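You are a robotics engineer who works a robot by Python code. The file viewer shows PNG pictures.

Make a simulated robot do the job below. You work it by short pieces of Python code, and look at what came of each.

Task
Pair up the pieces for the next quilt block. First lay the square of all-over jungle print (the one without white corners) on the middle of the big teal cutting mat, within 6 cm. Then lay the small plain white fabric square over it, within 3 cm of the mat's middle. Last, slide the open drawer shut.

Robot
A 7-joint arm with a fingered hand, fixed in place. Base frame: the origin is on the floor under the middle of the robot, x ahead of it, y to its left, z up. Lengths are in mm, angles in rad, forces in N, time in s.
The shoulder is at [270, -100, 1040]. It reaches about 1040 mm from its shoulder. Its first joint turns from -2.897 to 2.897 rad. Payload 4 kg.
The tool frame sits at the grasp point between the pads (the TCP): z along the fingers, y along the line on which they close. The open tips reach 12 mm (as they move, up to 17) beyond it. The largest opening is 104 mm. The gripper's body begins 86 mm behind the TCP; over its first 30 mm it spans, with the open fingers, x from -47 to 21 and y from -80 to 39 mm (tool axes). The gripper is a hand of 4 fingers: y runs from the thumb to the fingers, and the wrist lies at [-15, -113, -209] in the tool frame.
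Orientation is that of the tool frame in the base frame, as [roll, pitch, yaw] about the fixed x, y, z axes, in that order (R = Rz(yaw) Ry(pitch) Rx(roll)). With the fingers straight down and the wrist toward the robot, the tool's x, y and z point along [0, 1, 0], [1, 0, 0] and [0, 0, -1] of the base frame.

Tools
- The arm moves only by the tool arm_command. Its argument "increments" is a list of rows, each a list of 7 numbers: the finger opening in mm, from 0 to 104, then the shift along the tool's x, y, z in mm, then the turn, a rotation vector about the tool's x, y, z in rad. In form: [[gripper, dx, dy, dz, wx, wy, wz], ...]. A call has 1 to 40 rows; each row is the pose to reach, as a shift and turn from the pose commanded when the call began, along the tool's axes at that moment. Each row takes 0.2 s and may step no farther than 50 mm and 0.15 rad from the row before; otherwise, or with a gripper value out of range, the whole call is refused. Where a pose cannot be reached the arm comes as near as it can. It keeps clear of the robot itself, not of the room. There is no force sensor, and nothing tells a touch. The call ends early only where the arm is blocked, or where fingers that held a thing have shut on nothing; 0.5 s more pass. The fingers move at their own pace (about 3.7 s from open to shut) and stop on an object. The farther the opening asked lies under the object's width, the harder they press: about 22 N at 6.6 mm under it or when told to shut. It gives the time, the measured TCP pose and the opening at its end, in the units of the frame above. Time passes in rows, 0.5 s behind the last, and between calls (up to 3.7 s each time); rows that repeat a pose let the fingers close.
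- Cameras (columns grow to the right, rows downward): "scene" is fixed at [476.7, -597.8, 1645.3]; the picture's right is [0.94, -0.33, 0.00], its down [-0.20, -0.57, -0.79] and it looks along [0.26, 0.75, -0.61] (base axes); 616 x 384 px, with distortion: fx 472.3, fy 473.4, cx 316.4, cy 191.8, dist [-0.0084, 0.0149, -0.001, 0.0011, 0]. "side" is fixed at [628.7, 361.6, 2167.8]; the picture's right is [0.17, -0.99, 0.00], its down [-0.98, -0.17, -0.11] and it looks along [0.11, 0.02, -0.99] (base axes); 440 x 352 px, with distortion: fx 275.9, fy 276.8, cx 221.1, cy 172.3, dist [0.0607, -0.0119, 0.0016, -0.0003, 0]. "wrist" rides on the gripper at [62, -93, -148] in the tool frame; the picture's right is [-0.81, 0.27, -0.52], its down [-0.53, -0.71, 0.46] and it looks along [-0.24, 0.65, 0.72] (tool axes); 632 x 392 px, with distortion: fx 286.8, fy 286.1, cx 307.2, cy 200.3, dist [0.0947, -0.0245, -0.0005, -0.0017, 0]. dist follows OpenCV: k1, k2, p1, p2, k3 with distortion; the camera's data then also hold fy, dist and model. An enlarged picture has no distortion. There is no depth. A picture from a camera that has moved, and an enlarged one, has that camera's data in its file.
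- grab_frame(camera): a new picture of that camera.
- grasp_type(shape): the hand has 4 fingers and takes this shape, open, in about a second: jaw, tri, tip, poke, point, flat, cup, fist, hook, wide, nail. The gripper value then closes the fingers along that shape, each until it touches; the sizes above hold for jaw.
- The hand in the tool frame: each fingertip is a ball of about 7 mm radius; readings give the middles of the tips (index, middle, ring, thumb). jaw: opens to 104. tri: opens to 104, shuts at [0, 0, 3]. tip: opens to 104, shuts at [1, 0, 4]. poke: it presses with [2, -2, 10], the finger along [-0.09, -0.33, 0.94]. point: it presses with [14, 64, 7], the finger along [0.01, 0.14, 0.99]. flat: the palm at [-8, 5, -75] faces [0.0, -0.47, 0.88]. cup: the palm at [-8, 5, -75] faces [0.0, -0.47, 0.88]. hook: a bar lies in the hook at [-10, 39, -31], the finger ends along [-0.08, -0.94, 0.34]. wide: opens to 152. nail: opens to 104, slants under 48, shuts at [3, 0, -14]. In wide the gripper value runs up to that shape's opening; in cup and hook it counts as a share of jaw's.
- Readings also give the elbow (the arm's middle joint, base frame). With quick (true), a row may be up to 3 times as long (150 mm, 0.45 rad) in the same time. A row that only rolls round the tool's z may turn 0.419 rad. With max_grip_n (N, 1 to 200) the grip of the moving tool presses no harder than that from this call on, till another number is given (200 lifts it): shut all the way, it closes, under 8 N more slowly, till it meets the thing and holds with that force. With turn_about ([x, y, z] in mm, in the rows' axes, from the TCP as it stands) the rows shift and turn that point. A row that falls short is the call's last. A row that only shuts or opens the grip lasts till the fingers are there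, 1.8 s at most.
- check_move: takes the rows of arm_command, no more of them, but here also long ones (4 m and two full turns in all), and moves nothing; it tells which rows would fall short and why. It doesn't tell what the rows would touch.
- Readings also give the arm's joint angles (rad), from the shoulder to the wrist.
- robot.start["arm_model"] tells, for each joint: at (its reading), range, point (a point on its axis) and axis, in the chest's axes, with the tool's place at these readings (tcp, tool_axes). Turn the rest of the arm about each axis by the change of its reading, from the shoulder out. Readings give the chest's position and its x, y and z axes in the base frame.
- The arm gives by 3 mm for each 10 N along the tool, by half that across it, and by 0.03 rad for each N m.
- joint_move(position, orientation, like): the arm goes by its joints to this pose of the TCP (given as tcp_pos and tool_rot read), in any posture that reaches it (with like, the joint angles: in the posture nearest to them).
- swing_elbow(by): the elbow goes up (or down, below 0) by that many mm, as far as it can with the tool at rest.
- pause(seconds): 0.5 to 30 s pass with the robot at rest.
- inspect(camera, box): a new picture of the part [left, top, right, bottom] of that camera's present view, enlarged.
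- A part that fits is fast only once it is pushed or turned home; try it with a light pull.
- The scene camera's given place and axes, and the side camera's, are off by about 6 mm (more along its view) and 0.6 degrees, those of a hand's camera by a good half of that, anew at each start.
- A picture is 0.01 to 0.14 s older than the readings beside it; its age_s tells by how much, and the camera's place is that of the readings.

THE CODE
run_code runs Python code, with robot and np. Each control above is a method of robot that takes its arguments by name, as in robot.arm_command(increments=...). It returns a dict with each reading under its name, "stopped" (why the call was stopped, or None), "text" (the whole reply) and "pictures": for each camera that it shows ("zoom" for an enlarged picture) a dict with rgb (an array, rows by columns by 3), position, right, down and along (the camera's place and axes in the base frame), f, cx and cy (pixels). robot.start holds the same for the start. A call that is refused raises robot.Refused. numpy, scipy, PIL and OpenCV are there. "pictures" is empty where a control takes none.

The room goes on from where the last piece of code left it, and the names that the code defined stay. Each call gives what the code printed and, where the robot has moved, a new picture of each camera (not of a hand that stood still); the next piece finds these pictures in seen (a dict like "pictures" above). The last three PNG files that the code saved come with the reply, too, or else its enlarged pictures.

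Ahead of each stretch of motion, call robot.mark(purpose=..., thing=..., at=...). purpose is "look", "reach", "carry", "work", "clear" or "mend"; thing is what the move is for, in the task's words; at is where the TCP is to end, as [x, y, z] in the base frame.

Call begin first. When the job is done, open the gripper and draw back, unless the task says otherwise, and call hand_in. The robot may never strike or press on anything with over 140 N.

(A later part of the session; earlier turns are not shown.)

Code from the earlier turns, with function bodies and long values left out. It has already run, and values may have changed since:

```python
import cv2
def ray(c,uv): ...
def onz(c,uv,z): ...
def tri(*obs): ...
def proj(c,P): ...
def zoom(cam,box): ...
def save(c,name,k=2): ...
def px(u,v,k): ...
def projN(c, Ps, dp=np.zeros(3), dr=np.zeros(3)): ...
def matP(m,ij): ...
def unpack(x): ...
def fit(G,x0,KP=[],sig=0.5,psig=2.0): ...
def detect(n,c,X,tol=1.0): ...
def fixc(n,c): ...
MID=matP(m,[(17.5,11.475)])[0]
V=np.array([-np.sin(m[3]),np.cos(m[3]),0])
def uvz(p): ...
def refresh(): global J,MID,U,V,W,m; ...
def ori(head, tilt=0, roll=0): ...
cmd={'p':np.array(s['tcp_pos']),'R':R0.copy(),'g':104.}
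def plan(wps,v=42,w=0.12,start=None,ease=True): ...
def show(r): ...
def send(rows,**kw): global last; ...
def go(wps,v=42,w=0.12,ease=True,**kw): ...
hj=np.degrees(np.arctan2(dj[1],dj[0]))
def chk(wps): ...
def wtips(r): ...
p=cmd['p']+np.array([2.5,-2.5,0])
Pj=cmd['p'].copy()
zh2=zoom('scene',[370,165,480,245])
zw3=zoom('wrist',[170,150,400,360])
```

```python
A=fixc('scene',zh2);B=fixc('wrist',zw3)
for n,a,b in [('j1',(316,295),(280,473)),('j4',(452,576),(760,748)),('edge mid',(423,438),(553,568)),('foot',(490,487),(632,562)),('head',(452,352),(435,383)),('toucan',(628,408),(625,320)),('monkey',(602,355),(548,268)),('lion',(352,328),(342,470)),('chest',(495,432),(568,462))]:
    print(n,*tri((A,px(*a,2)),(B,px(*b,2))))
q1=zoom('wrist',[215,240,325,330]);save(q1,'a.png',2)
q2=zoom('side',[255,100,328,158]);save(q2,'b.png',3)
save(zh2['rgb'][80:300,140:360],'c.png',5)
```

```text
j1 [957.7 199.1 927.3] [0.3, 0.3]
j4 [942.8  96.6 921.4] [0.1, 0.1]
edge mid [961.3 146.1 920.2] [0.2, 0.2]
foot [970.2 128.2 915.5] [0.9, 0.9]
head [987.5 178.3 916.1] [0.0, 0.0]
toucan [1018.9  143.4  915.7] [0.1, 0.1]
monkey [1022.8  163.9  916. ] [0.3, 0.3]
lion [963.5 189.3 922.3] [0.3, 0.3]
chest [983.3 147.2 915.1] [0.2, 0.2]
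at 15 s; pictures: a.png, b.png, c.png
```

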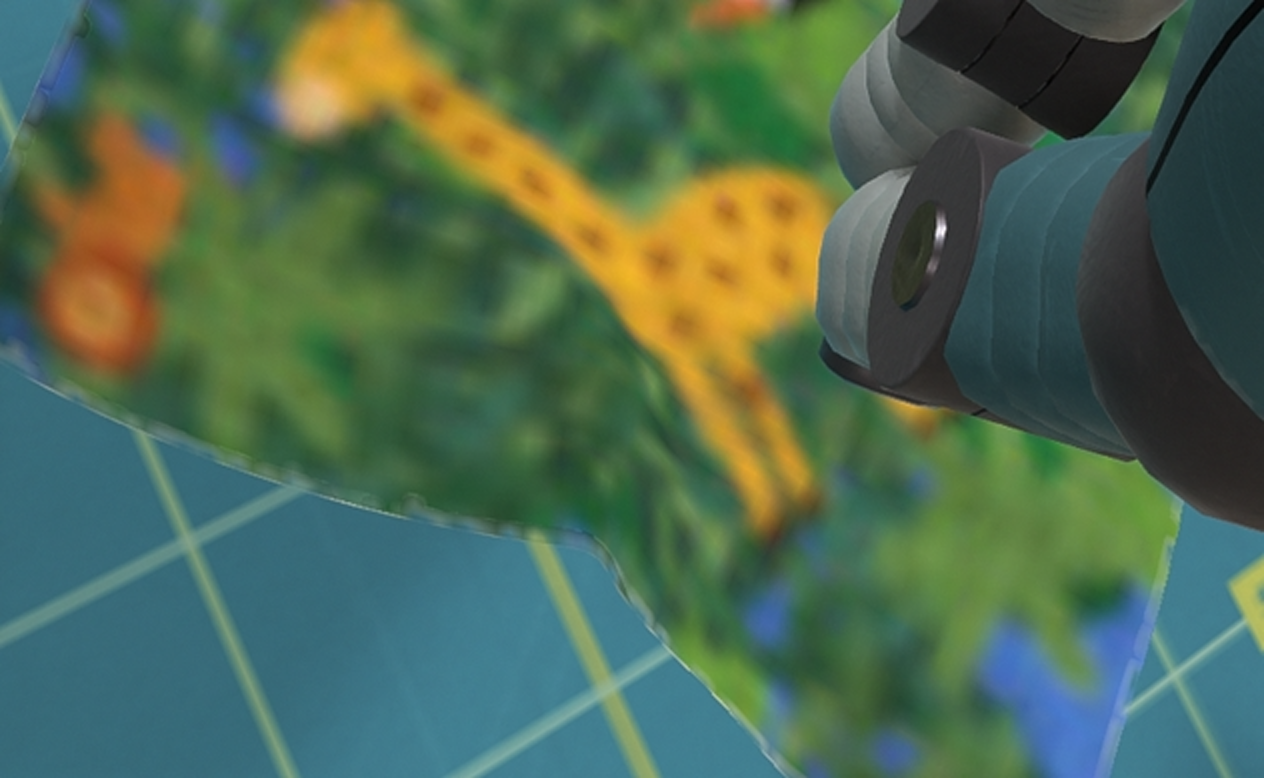

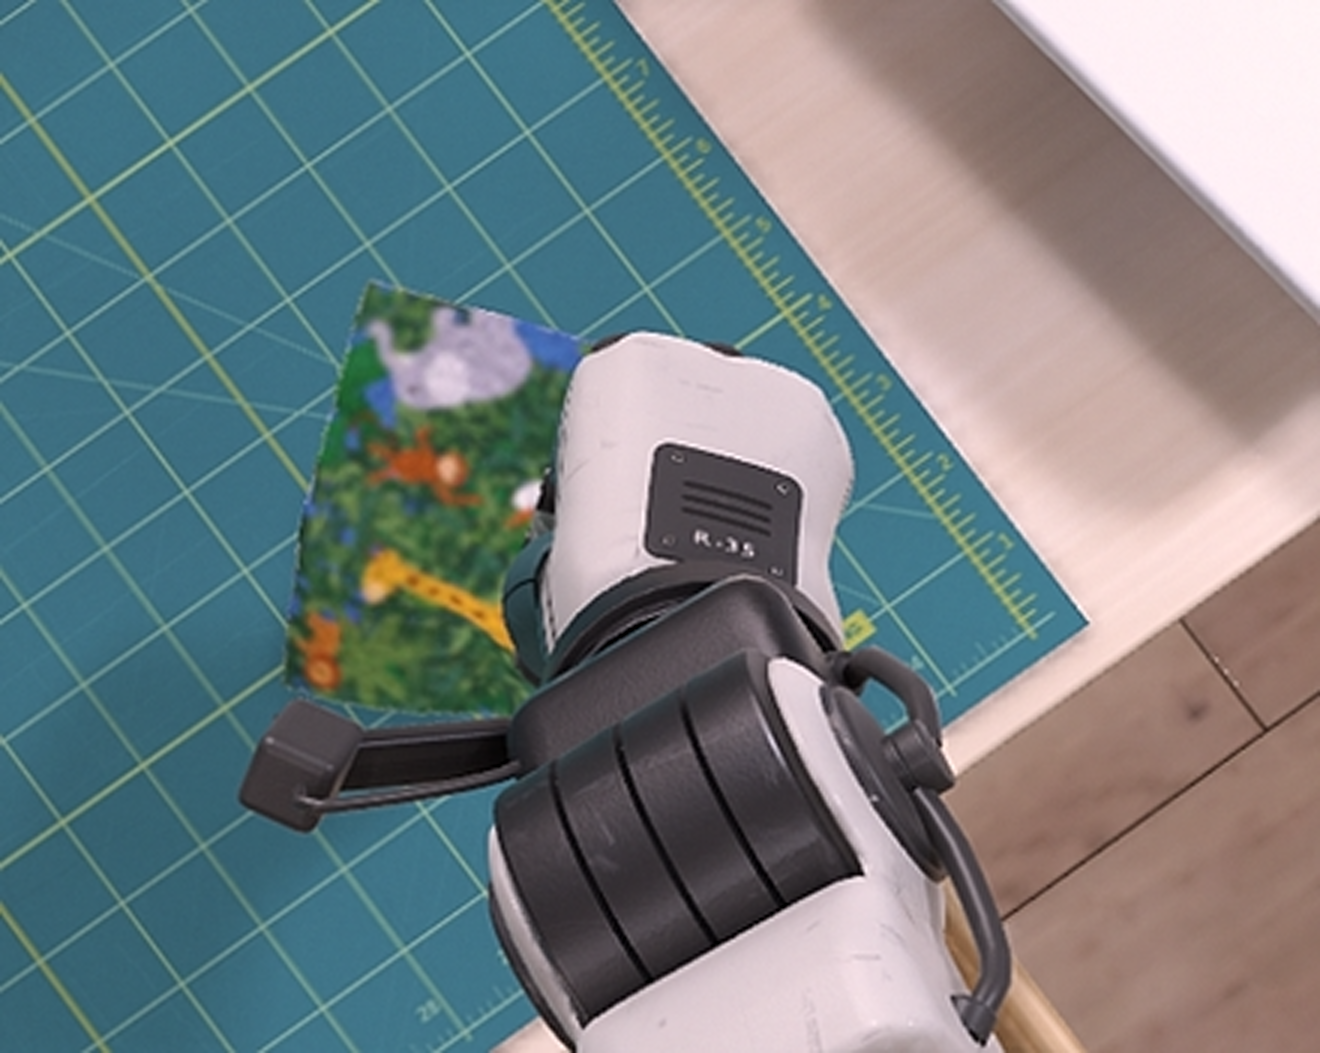

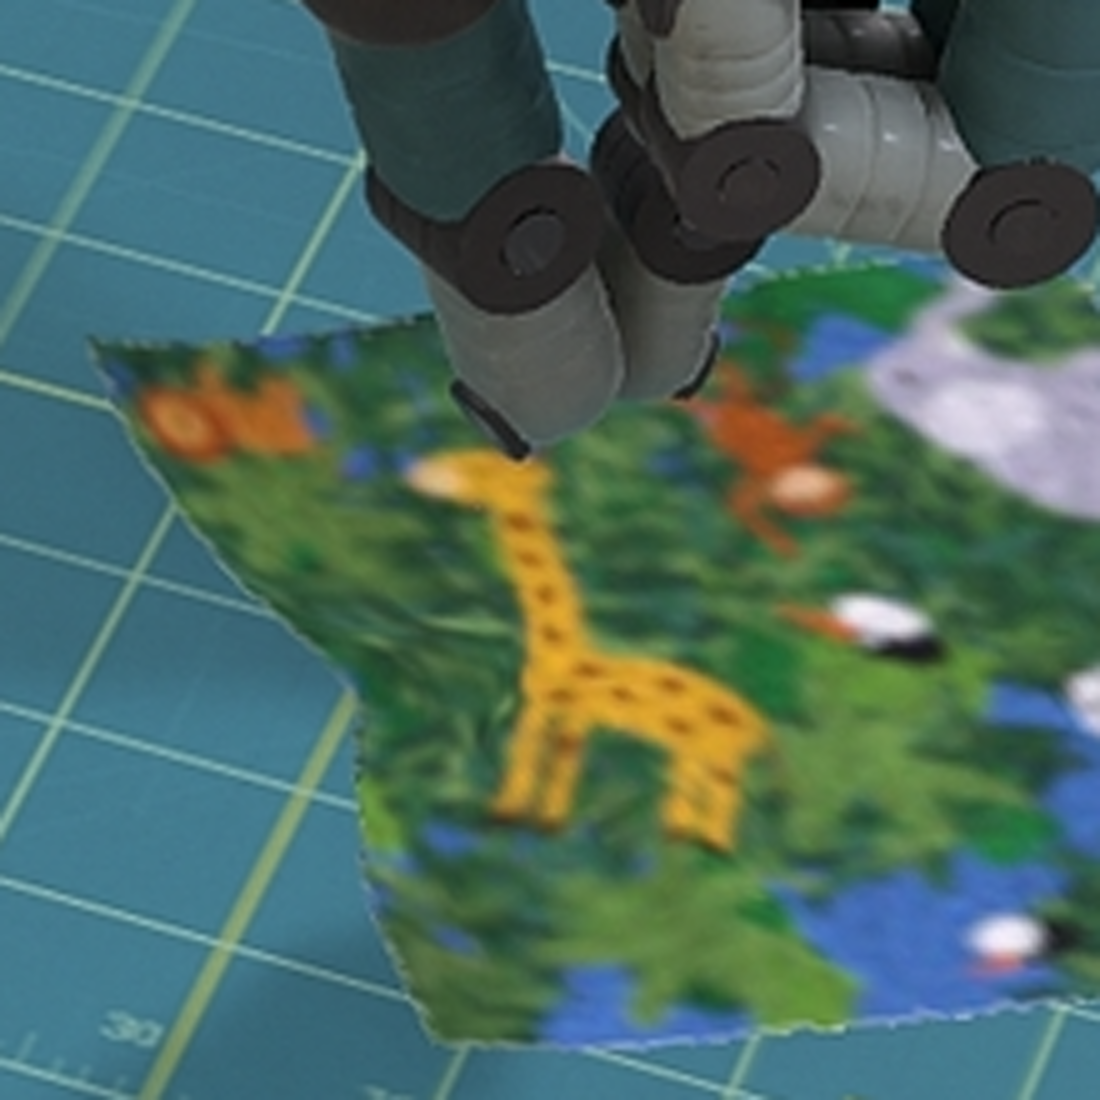

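```python
from scipy.ndimage import gaussian_filter
def sweep(cams,x0,x1,y0,y1,zs,step=0.4,sg=6):
    xs=np.arange(x1,x0,-step);ys=np.arange(y1,y0,-step);YY,XX=np.meshgrid(ys,xs)
    sc=[];ims=[]
    for z in zs:
        Ps=np.c_[XX.ravel(),YY.ravel(),np.full(XX.size,z)];I=[];raw=[]
        for c in cams:
            uv=projN(c,Ps).astype(np.float32).reshape(*XX.shape,2)
            a=cv2.remap(np.ascontiguousarray(c['rgb']),uv[...,0],uv[...,1],cv2.INTER_LINEAR).astype(np.float32);raw.append(a)
            a=cv2.GaussianBlur(np.log(a+20),(0,0),1.2);I.append(a-cv2.GaussianBlur(a,(0,0),sg))
        f=lambda a:cv2.GaussianBlur(a.sum(2),(0,0),sg)
        sc.append(f(I[0]*I[1])/np.sqrt(f(I[0]**2)*f(I[1]**2)+1e-9));ims.append(raw)
    sc=np.array(sc);k=sc.argmax(0);ims=np.array(ims)
    ii,jj=np.indices(k.shape)
    return xs,ys,zs[k],sc.max(0),[ims[k,n,ii,jj].astype(np.uint8) for n in range(2)]
xs,ys,Hh,S,ims=sweep([A,B],935,1020,75,210,np.arange(908,934,.5))
col=cv2.applyColorMap(((Hh-908)/26*255).astype(np.uint8),cv2.COLORMAP_JET)[...,::-1].copy();col[S<.55]=0
save(np.vstack([np.hstack([ims[0],ims[1]]),np.hstack([col,col*0])]),'a.png',2)
print('    ',ys[80:260:12].round().astype(int))
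for i in range(60,190,8): print(int(xs[i]),np.where(S[i,80:260:12]>.55,Hh[i,80:260:12]-916,-99).round().astype(int))
```

```text
[178 173 168 164 159 154 149 144 140 135 130 125 120 116 111]
996 [ -1   0   0   0   0   0   0   0   1   1 -99 -99 -99 -99 -99]
992 [  0   0   0   0   0   0   0   1   1   1  -7 -99 -99 -99 -99]
989 [  0   0   0   0   0   0   1   1   2   2 -99 -99 -99 -99 -99]
986 [  0   0   0   0   0   0   1   1   2   3   3 -99 -99 -99 -99]
983 [  0   0   0   0   0   1   1   1   2   3   3 -99 -99 -99 -99]
980 [  0   0   0   0   1   2   1   1   2   2   2 -99 -99 -99   3]
976 [0 0 0 0 2 2 2 1 1 2 2 1 1 2 2]
973 [1 0 1 1 2 2 2 2 1 0 0 0 0 1 1]
970 [  2   2   2   2   2 -99   4   2   1   0   0   0   0   0   0]
967 [  4   2   2   2 -99   4   4   2   2   0   0   0   0   0   0]
964 [  4   4   4 -99   5   6   5   4   2   1   0   0   0   0   0]
960 [  6   5   4 -99   6   7   6   6   2   2   1   0   0   0   0]
957 [-99 -99   6 -99   6   7   0   0   0   2   2   1   0   0   0]
954 [  0   0   0 -99   6   7   0   0   0   0   2   2   2   1   1]
951 [0 0 0 0 0 0 0 0 0 0 2 2 2 2 2]
948 [0 0 0 0 0 0 0 0 0 0 0 2 2 2 3]
944 [0 0 0 0 0 0 0 0 0 0 0 0 0 0 0]
at 15 s; pictures: a.png
```

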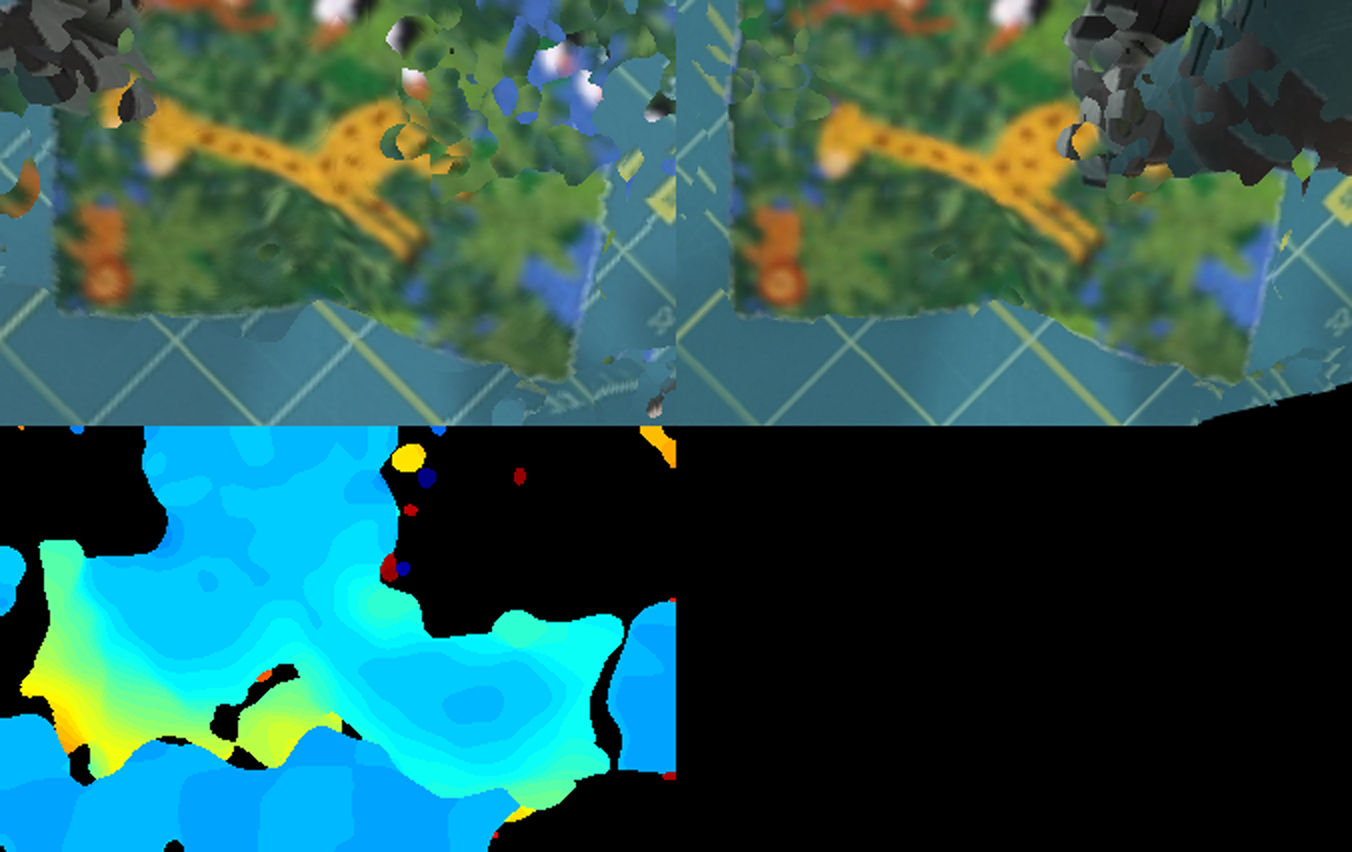

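```python
OFF=np.array([-1.3,0.2,2.5])
def hv(h): return np.array([np.cos(np.radians(h)),np.sin(np.radians(h)),0])
hc=-47
Gc=np.array([957.7,199.1,0])+hv(hc)*13.5;Gc[2]=925.4;Gc-=OFF
robot.mark(purpose='mend',thing='square of all-over jungle print',at=(Gc+OFF).round(1).tolist())
rows=plan([(Gc+[0,0,24],ori(hc,-1.5),34)],v=20,ease=False)
for dz in (15,8,3,0):
    rows.append(np.r_[34,cmd['R'].T@(Gc+[0,0,dz]-cmd['p']),rows[-1][4:]].tolist())
r=send(rows)
zh2=zoom('scene',[360,160,470,240]);save(zh2,'a.png',2)
zw3=zoom('wrist',[170,150,400,360]);save(zw3,'b.png',2)
```

```text
t 18.1 stopped None tcp [967.2, 189.0, 928.0] err [-1.  -0.   5.1] roterr mrad [-9.6  5.1  5.4] gap 35.5
 tips [[0.0, 24.1, 4.2], [-9.2, -3.6, -46.6], [-25.3, -6.8, -56.6], [0.4, -24.2, 2.5]] 
 world [[983.5, 171.4, 923.4], [951.1, 207.1, 925.9]] q [-0.724, 0.915, -0.374, 1.159, -0.382, 0.976, 1.536] elbow [547.3, 127.4, 1270.4]
at 18 s; pictures: scene, wrist, side, a.png, b.png
```

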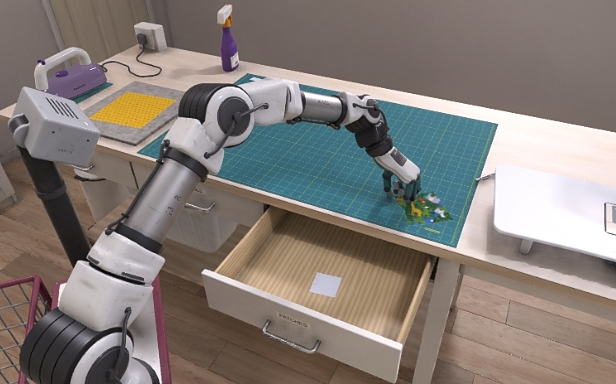

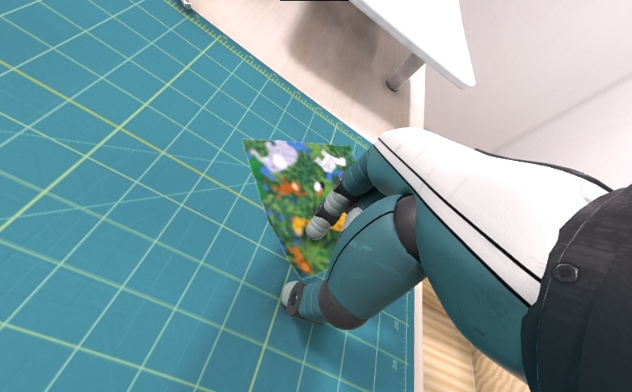

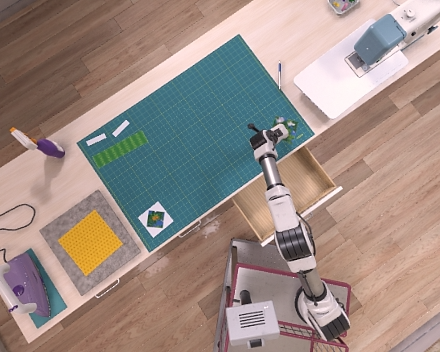

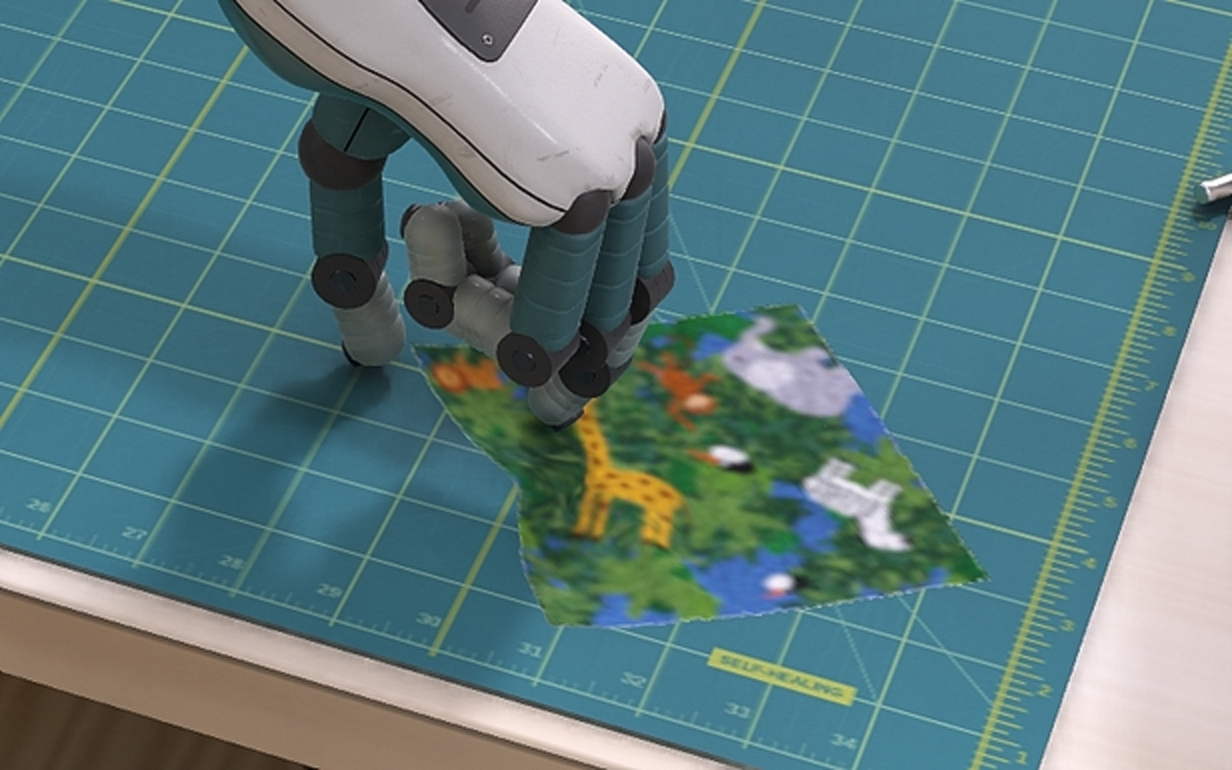

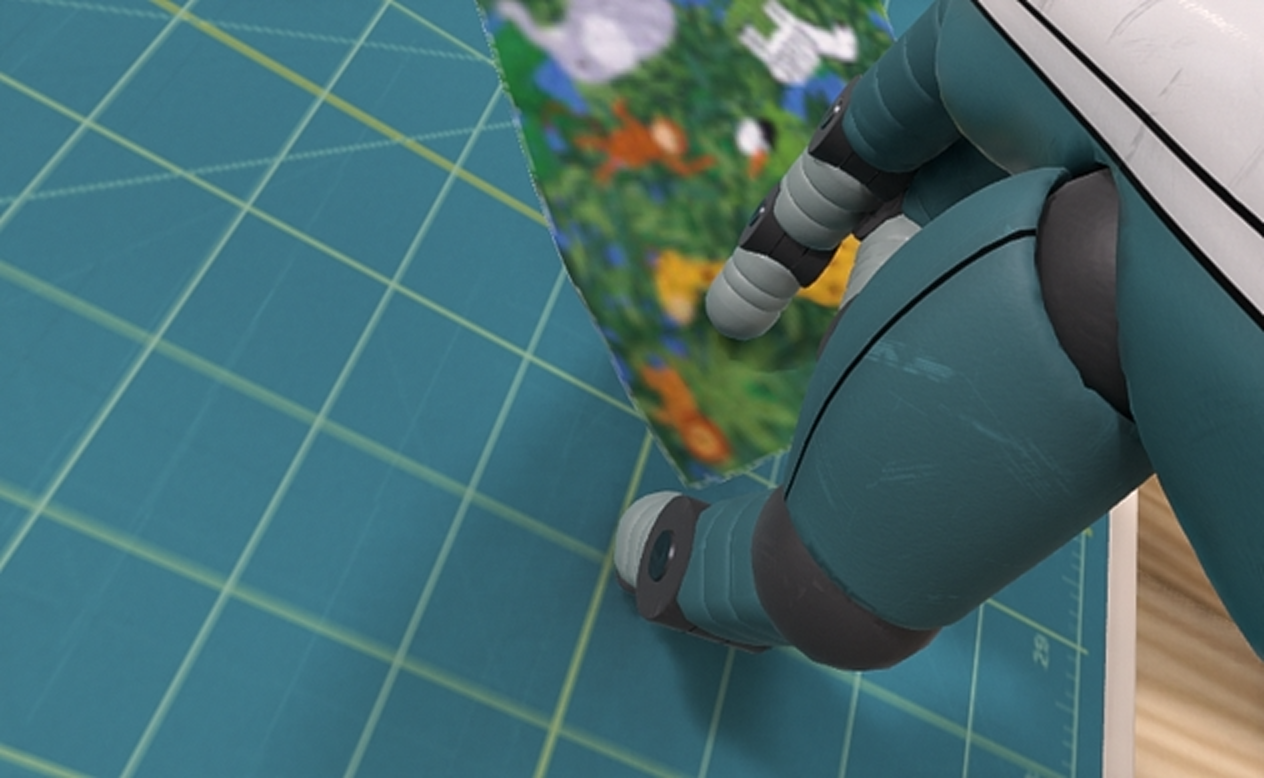

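```python
r=send([[14,0,0,0,0,0,0]],max_grip_n=7)
zh2=zoom('scene',[360,160,470,240]);save(zh2,'a.png',2)
zw3=zoom('wrist',[220,190,390,320]);save(zw3,'b.png',2)
```

```text
t 19.0 stopped None tcp [967.5, 189.2, 926.6] err [-0.7  0.2  3.7] roterr mrad [-7.6  5.1  2.4] gap 21.2
 tips [[1.0, 10.7, 1.9], [-9.0, -3.4, -53.0], [-25.1, -6.8, -59.6], [1.0, -11.5, 0.9]] 
 world [[975.5, 182.1, 924.5], [960.4, 198.3, 925.9]] q [-0.723, 0.916, -0.374, 1.159, -0.382, 0.974, 1.536] elbow [550.9, 128.0, 1266.8]
at 19 s; pictures: scene, wrist, side, a.png, b.png
```

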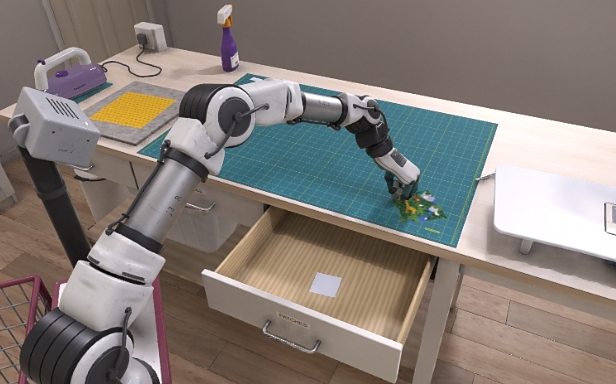

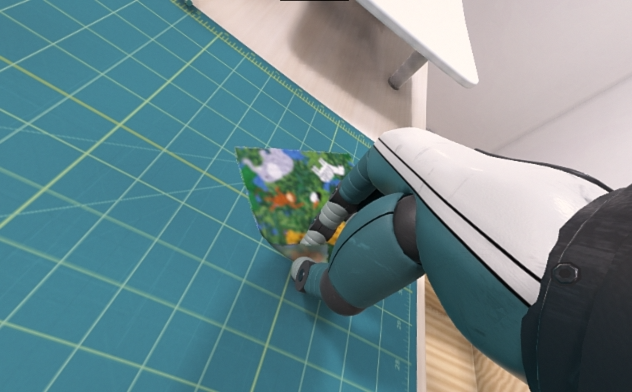

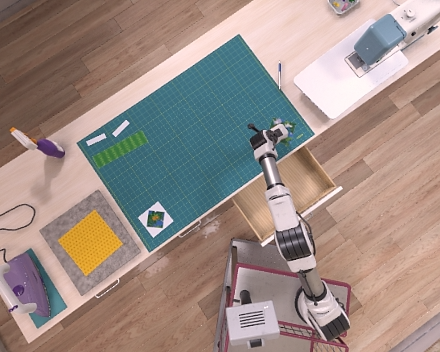

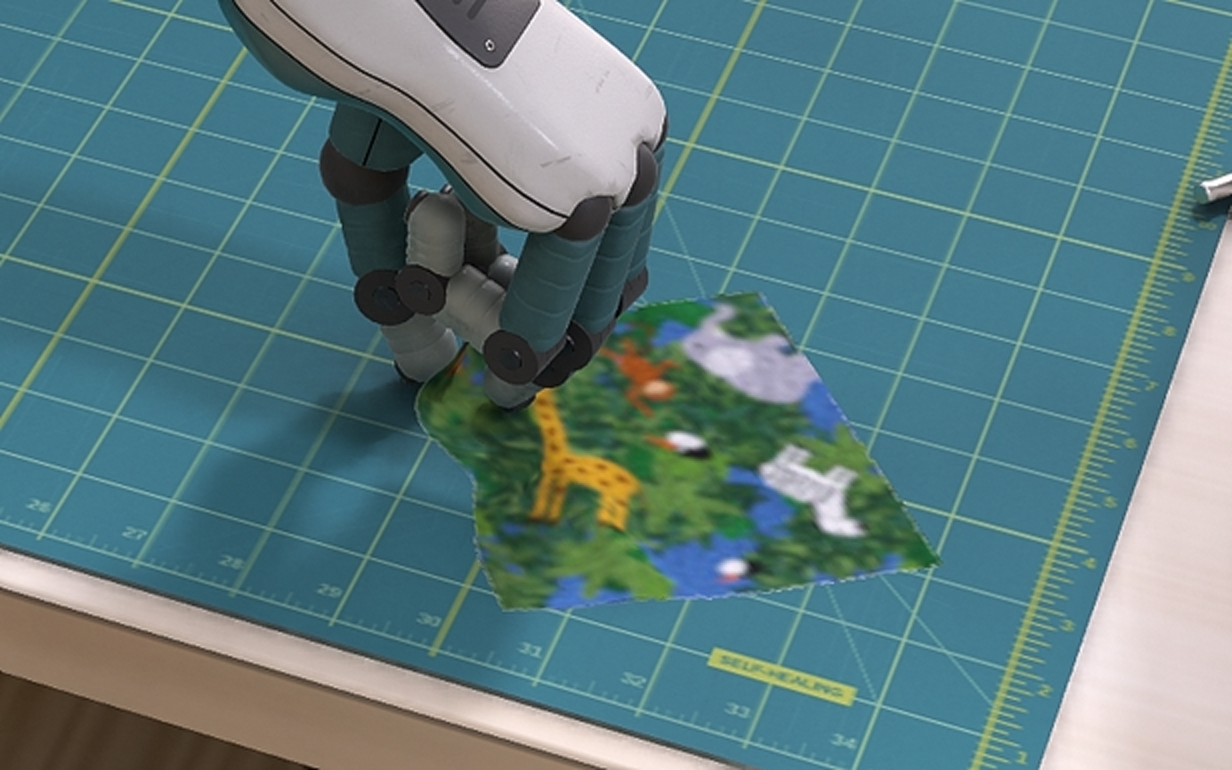

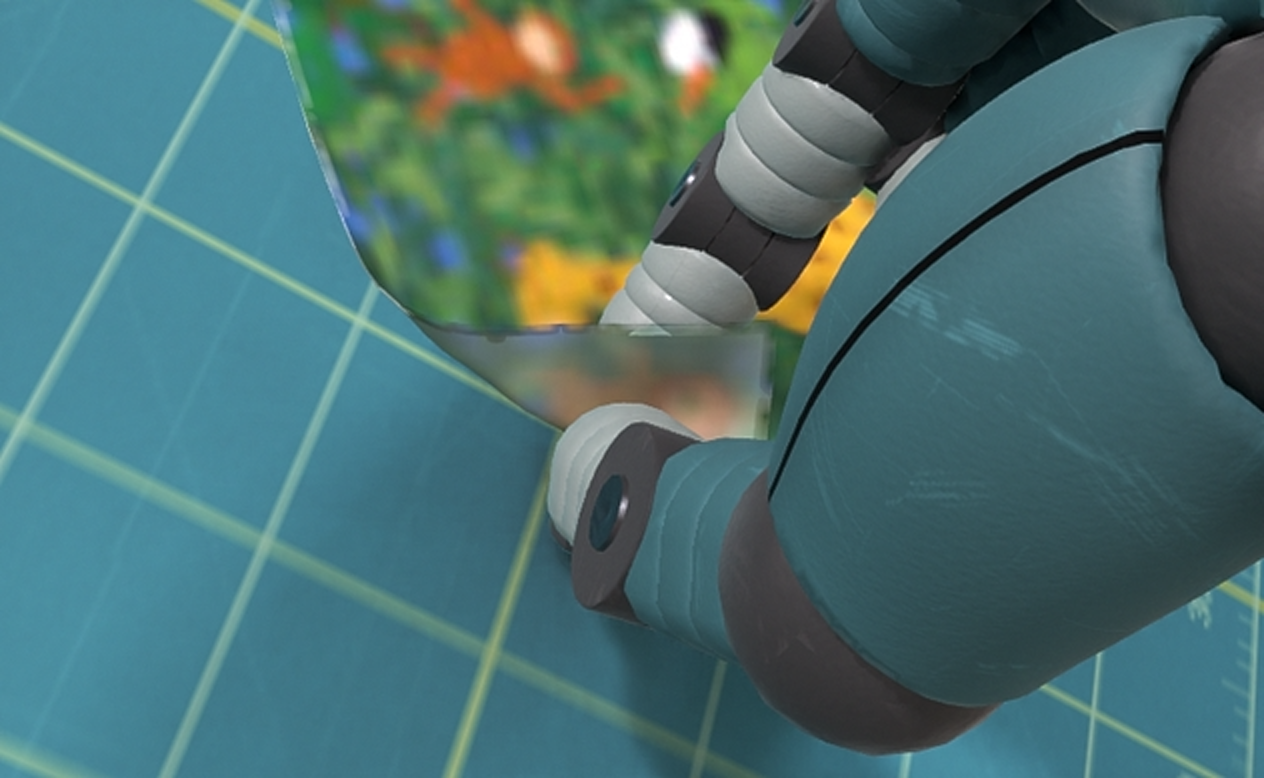

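```python
r=send([[0,0,0,0,0,0,0]],max_grip_n=7)
zw4=zoom('wrist',[220,190,390,320]);save(zw4,'c.png',2)
robot.mark(purpose='carry',thing='square of all-over jungle print',at=(MID-hv(0)*50+[0,0,14]).round(1).tolist())
Pj=cmd['p'].copy()
r=go([(Pj+[0,0,25],ori(hc,0),0),(Pj+[0,15,85],ori(hc+8,10),0)],v=15)
zh2=zoom('scene',[350,140,480,240]);save(zh2,'a.png',2)
zw3=zoom('wrist',[170,150,400,360]);save(zw3,'b.png',2)
```

```text
t 20.1 stopped None tcp [967.3, 189.2, 926.6] err [-0.9  0.2  3.7] roterr mrad [-5.6  5.1  2.4] gap 10.6
 tips [[1.6, 6.5, 2.0], [-8.2, -2.7, -57.8], [-24.7, -3.5, -66.4], [1.2, -7.1, 0.7]] 
 world [[972.9, 185.6, 924.5], [963.3, 195.2, 926.1]] q [-0.723, 0.915, -0.372, 1.159, -0.38, 0.974, 1.534] elbow [548.5, 126.6, 1271.0]
t 22.1 stopped None tcp [967.0, 205.1, 1007.8] err [-1.2  1.1 -0.1] roterr mrad [-2.  -7.2  6. ] gap 6.2
 tips [[1.8, 5.9, 3.3], [-8.2, -2.7, -57.8], [-24.7, -3.5, -66.4], [0.7, -7.4, 2.0]] 
 world [[973.1, 202.4, 1005.6], [962.1, 210.0, 1004.5]] q [-0.843, 0.833, -0.468, 1.19, -0.539, 0.958, 1.518] elbow [507.6, 141.9, 1299.9]
at 23 s; pictures: scene, wrist, side, c.png, a.png, b.png
```

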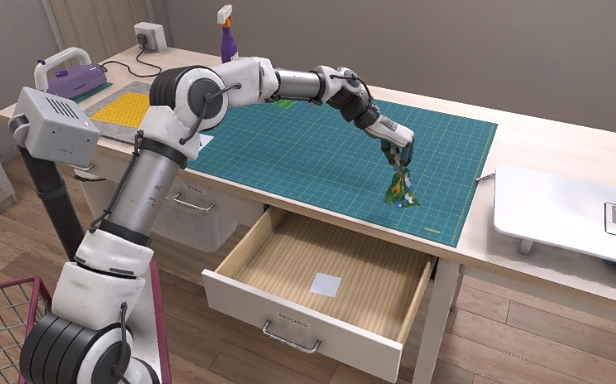

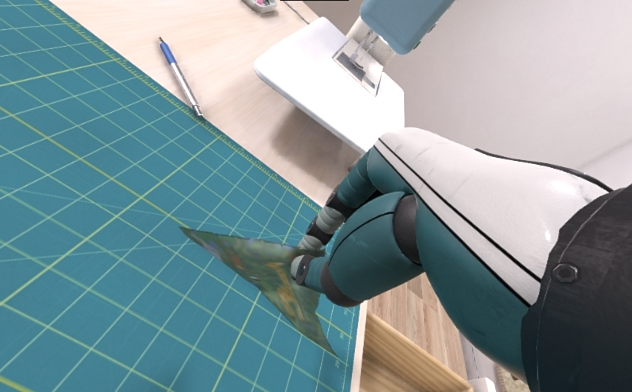

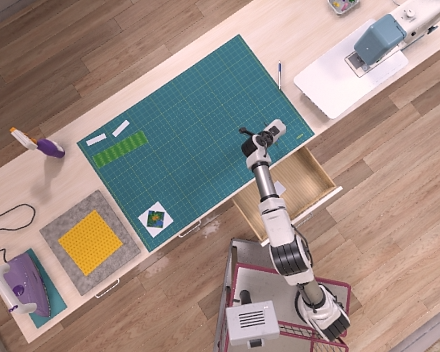

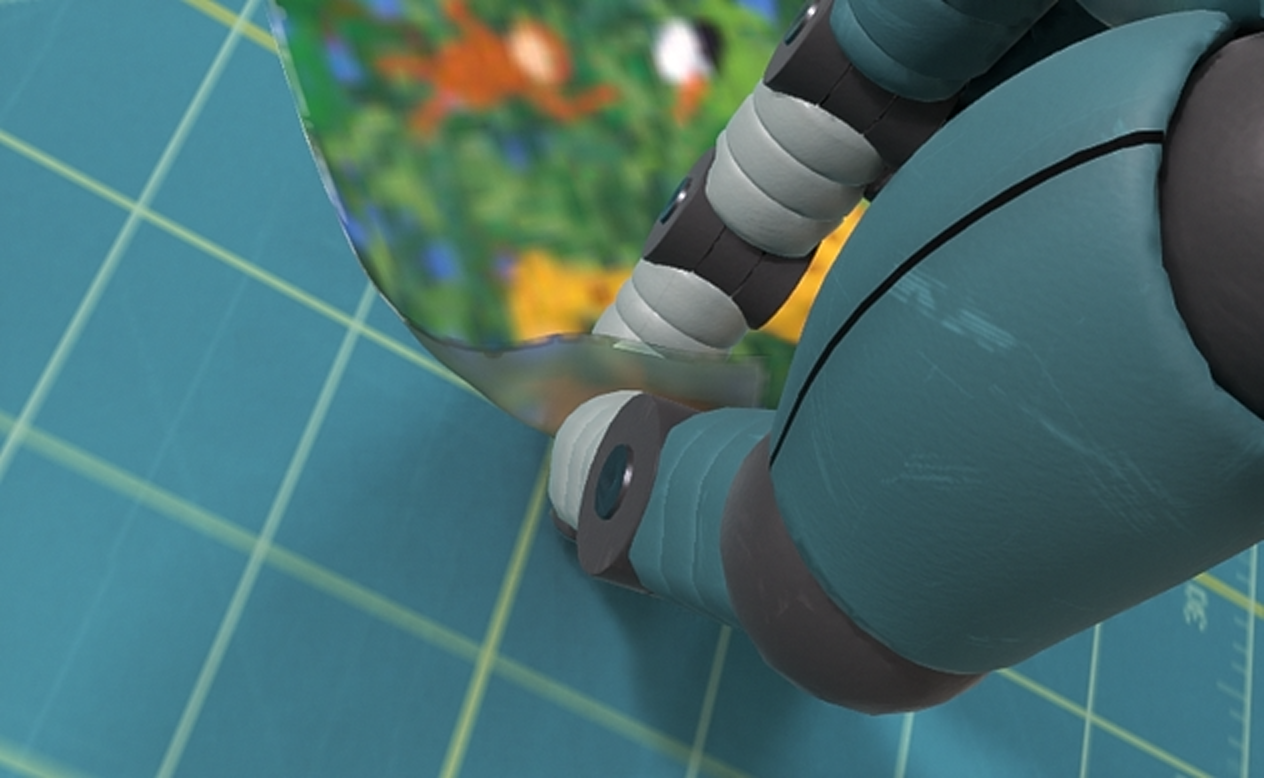

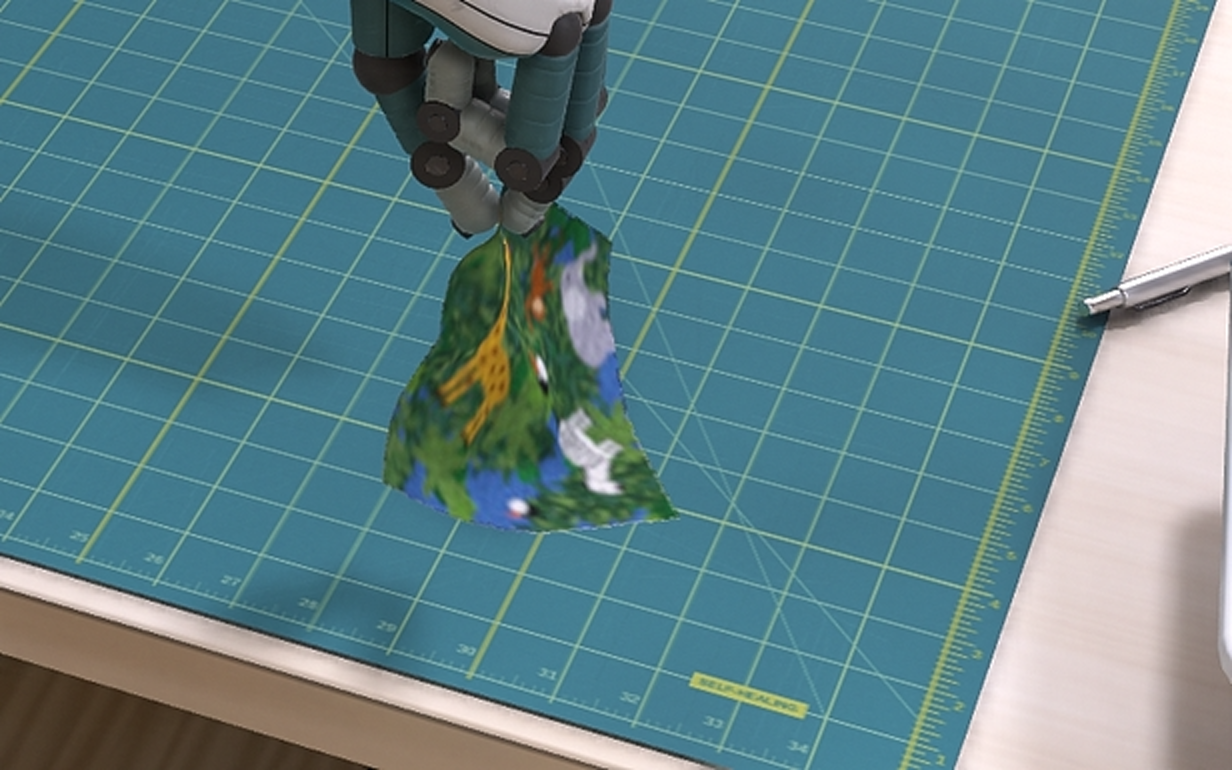

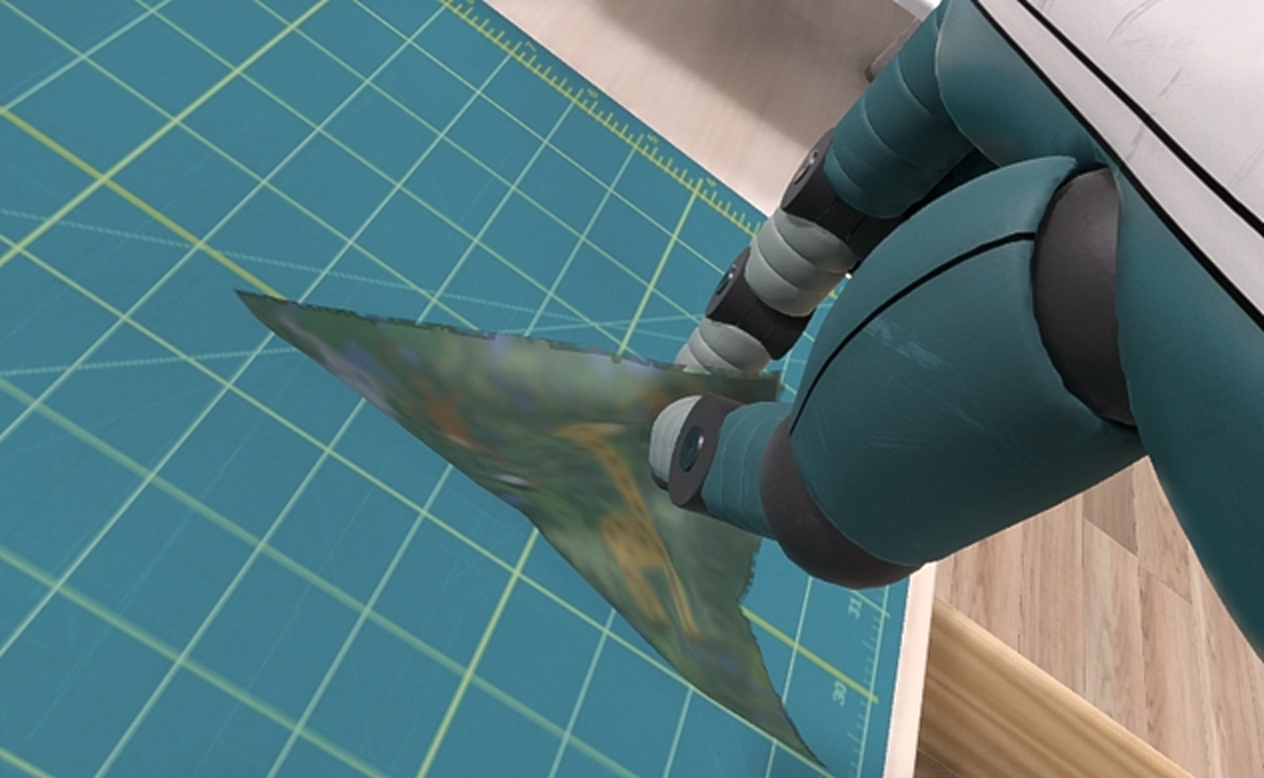

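```python
hp=5
wp=[(np.array([950,370,1068]),ori(-15,24),0),(MID+[42,0,135],ori(hp,28),0)]
chk(wp+[(MID+[-10,0,70],ori(hp,25),0),(MID+[-50,0,15],ori(hp,15),0)])
r=go(wp,v=32)
zh2=zoom('scene',[260,70,400,170]);save(zh2,'a.png',2)
zw3=zoom('wrist',[140,150,400,390]);save(zw3,'b.png',2)
```

```text
every row is in reach
fingertips at the last pose, as now bent (base frame): [[853.0, 536.0, 931.0], [829.0, 524.0, 988.0], [827.0, 507.0, 995.0], [839.0, 534.0, 929.0]]
t 30.7 stopped None tcp [936.7, 533.5, 1051.1] err [-2.9  0.  -0.5] roterr mrad [0.1 0.4 1.4] gap 5.9
 tips [[1.4, 5.3, 2.5], [-8.2, -2.7, -57.8], [-24.7, -3.5, -66.4], [0.0, -7.8, 1.9]] 
 world [[942.4, 535.4, 1051.4], [930.7, 533.0, 1045.8]] q [-1.042, 1.063, -0.401, 0.73, -0.744, 0.7, 1.316] elbow [479.2, 228.7, 1213.3]
at 31 s; pictures: scene, wrist, side, a.png, b.png
```

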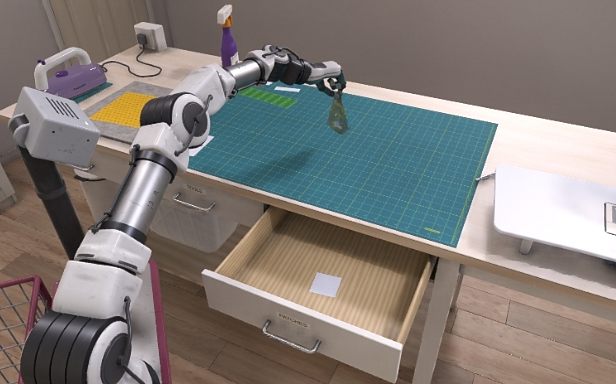

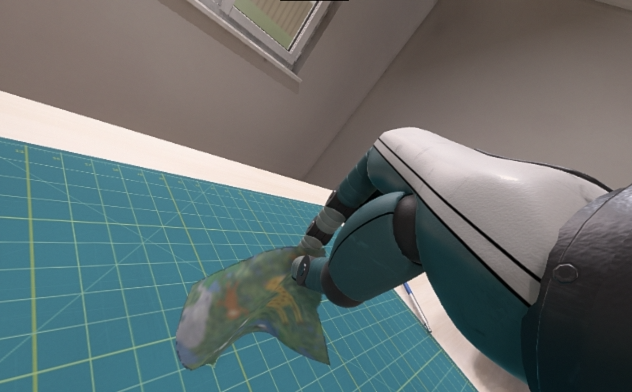

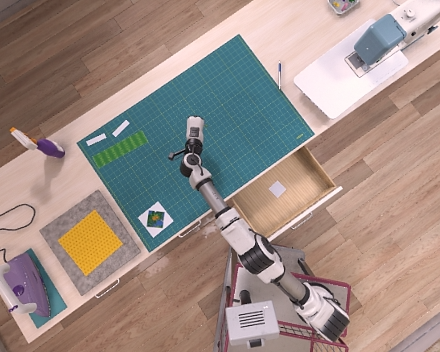

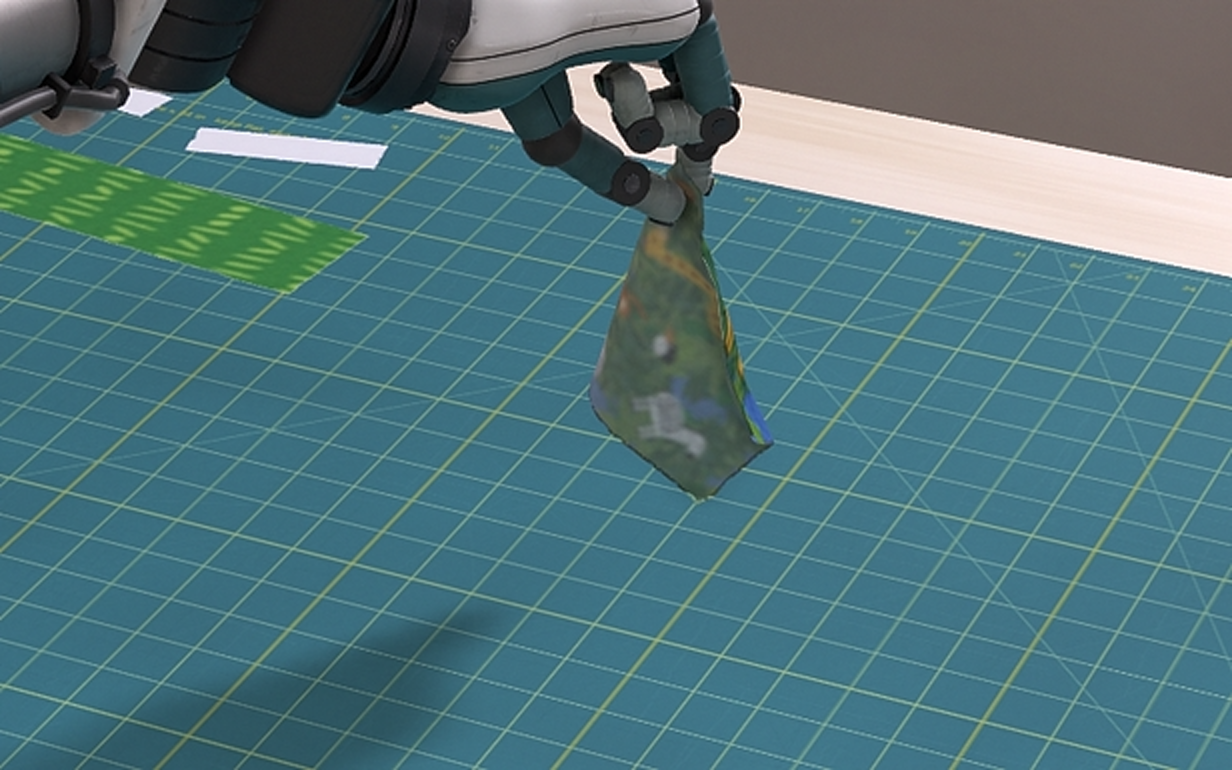

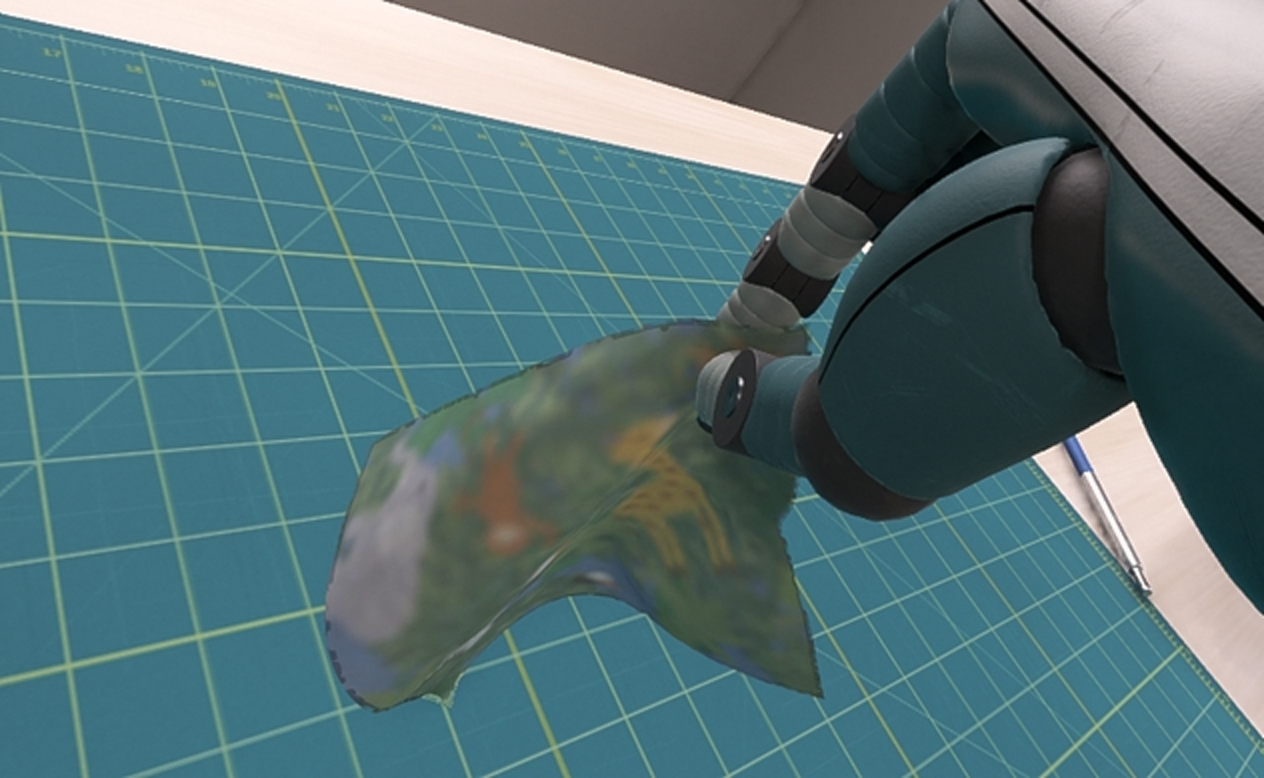

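```python
A=fixc('scene',zh2);B=fixc('wrist',zw3)
print(tri((A,px(703,499,2)),(B,px(447,706,2))),tri((A,px(773,443,2)),(B,px(822,697,2))))
r=go([(MID+[15,0,106],ori(hp,27),0),(MID+[-18,0,60],ori(hp,24),0)],v=16)
zh2=zoom('scene',[250,85,390,185]);save(zh2,'a.png',2)
zw3=zoom('wrist',[140,150,400,390]);save(zw3,'b.png',2)
```

```text
(array([949.8, 528.9, 916.7]), [1.4, 1.4]) (array([948.7, 460.3, 980.1]), [0.4, 0.4])
t 37.4 stopped None tcp [878.8, 534.9, 978.0] err [-0.8  1.4  1.4] roterr mrad [-4.7  3.5 -0.5] gap 5.9
 tips [[1.4, 5.3, 2.5], [-8.2, -2.7, -57.8], [-24.7, -3.5, -66.4], [0.0, -7.8, 1.9]] 
 world [[884.5, 536.8, 977.9], [872.5, 534.4, 973.1]] q [-1.162, 1.018, -0.449, 1.018, -0.831, 0.607, 1.539] elbow [437.1, 243.7, 1234.6]
at 38 s; pictures: scene, wrist, side, a.png, b.png
```

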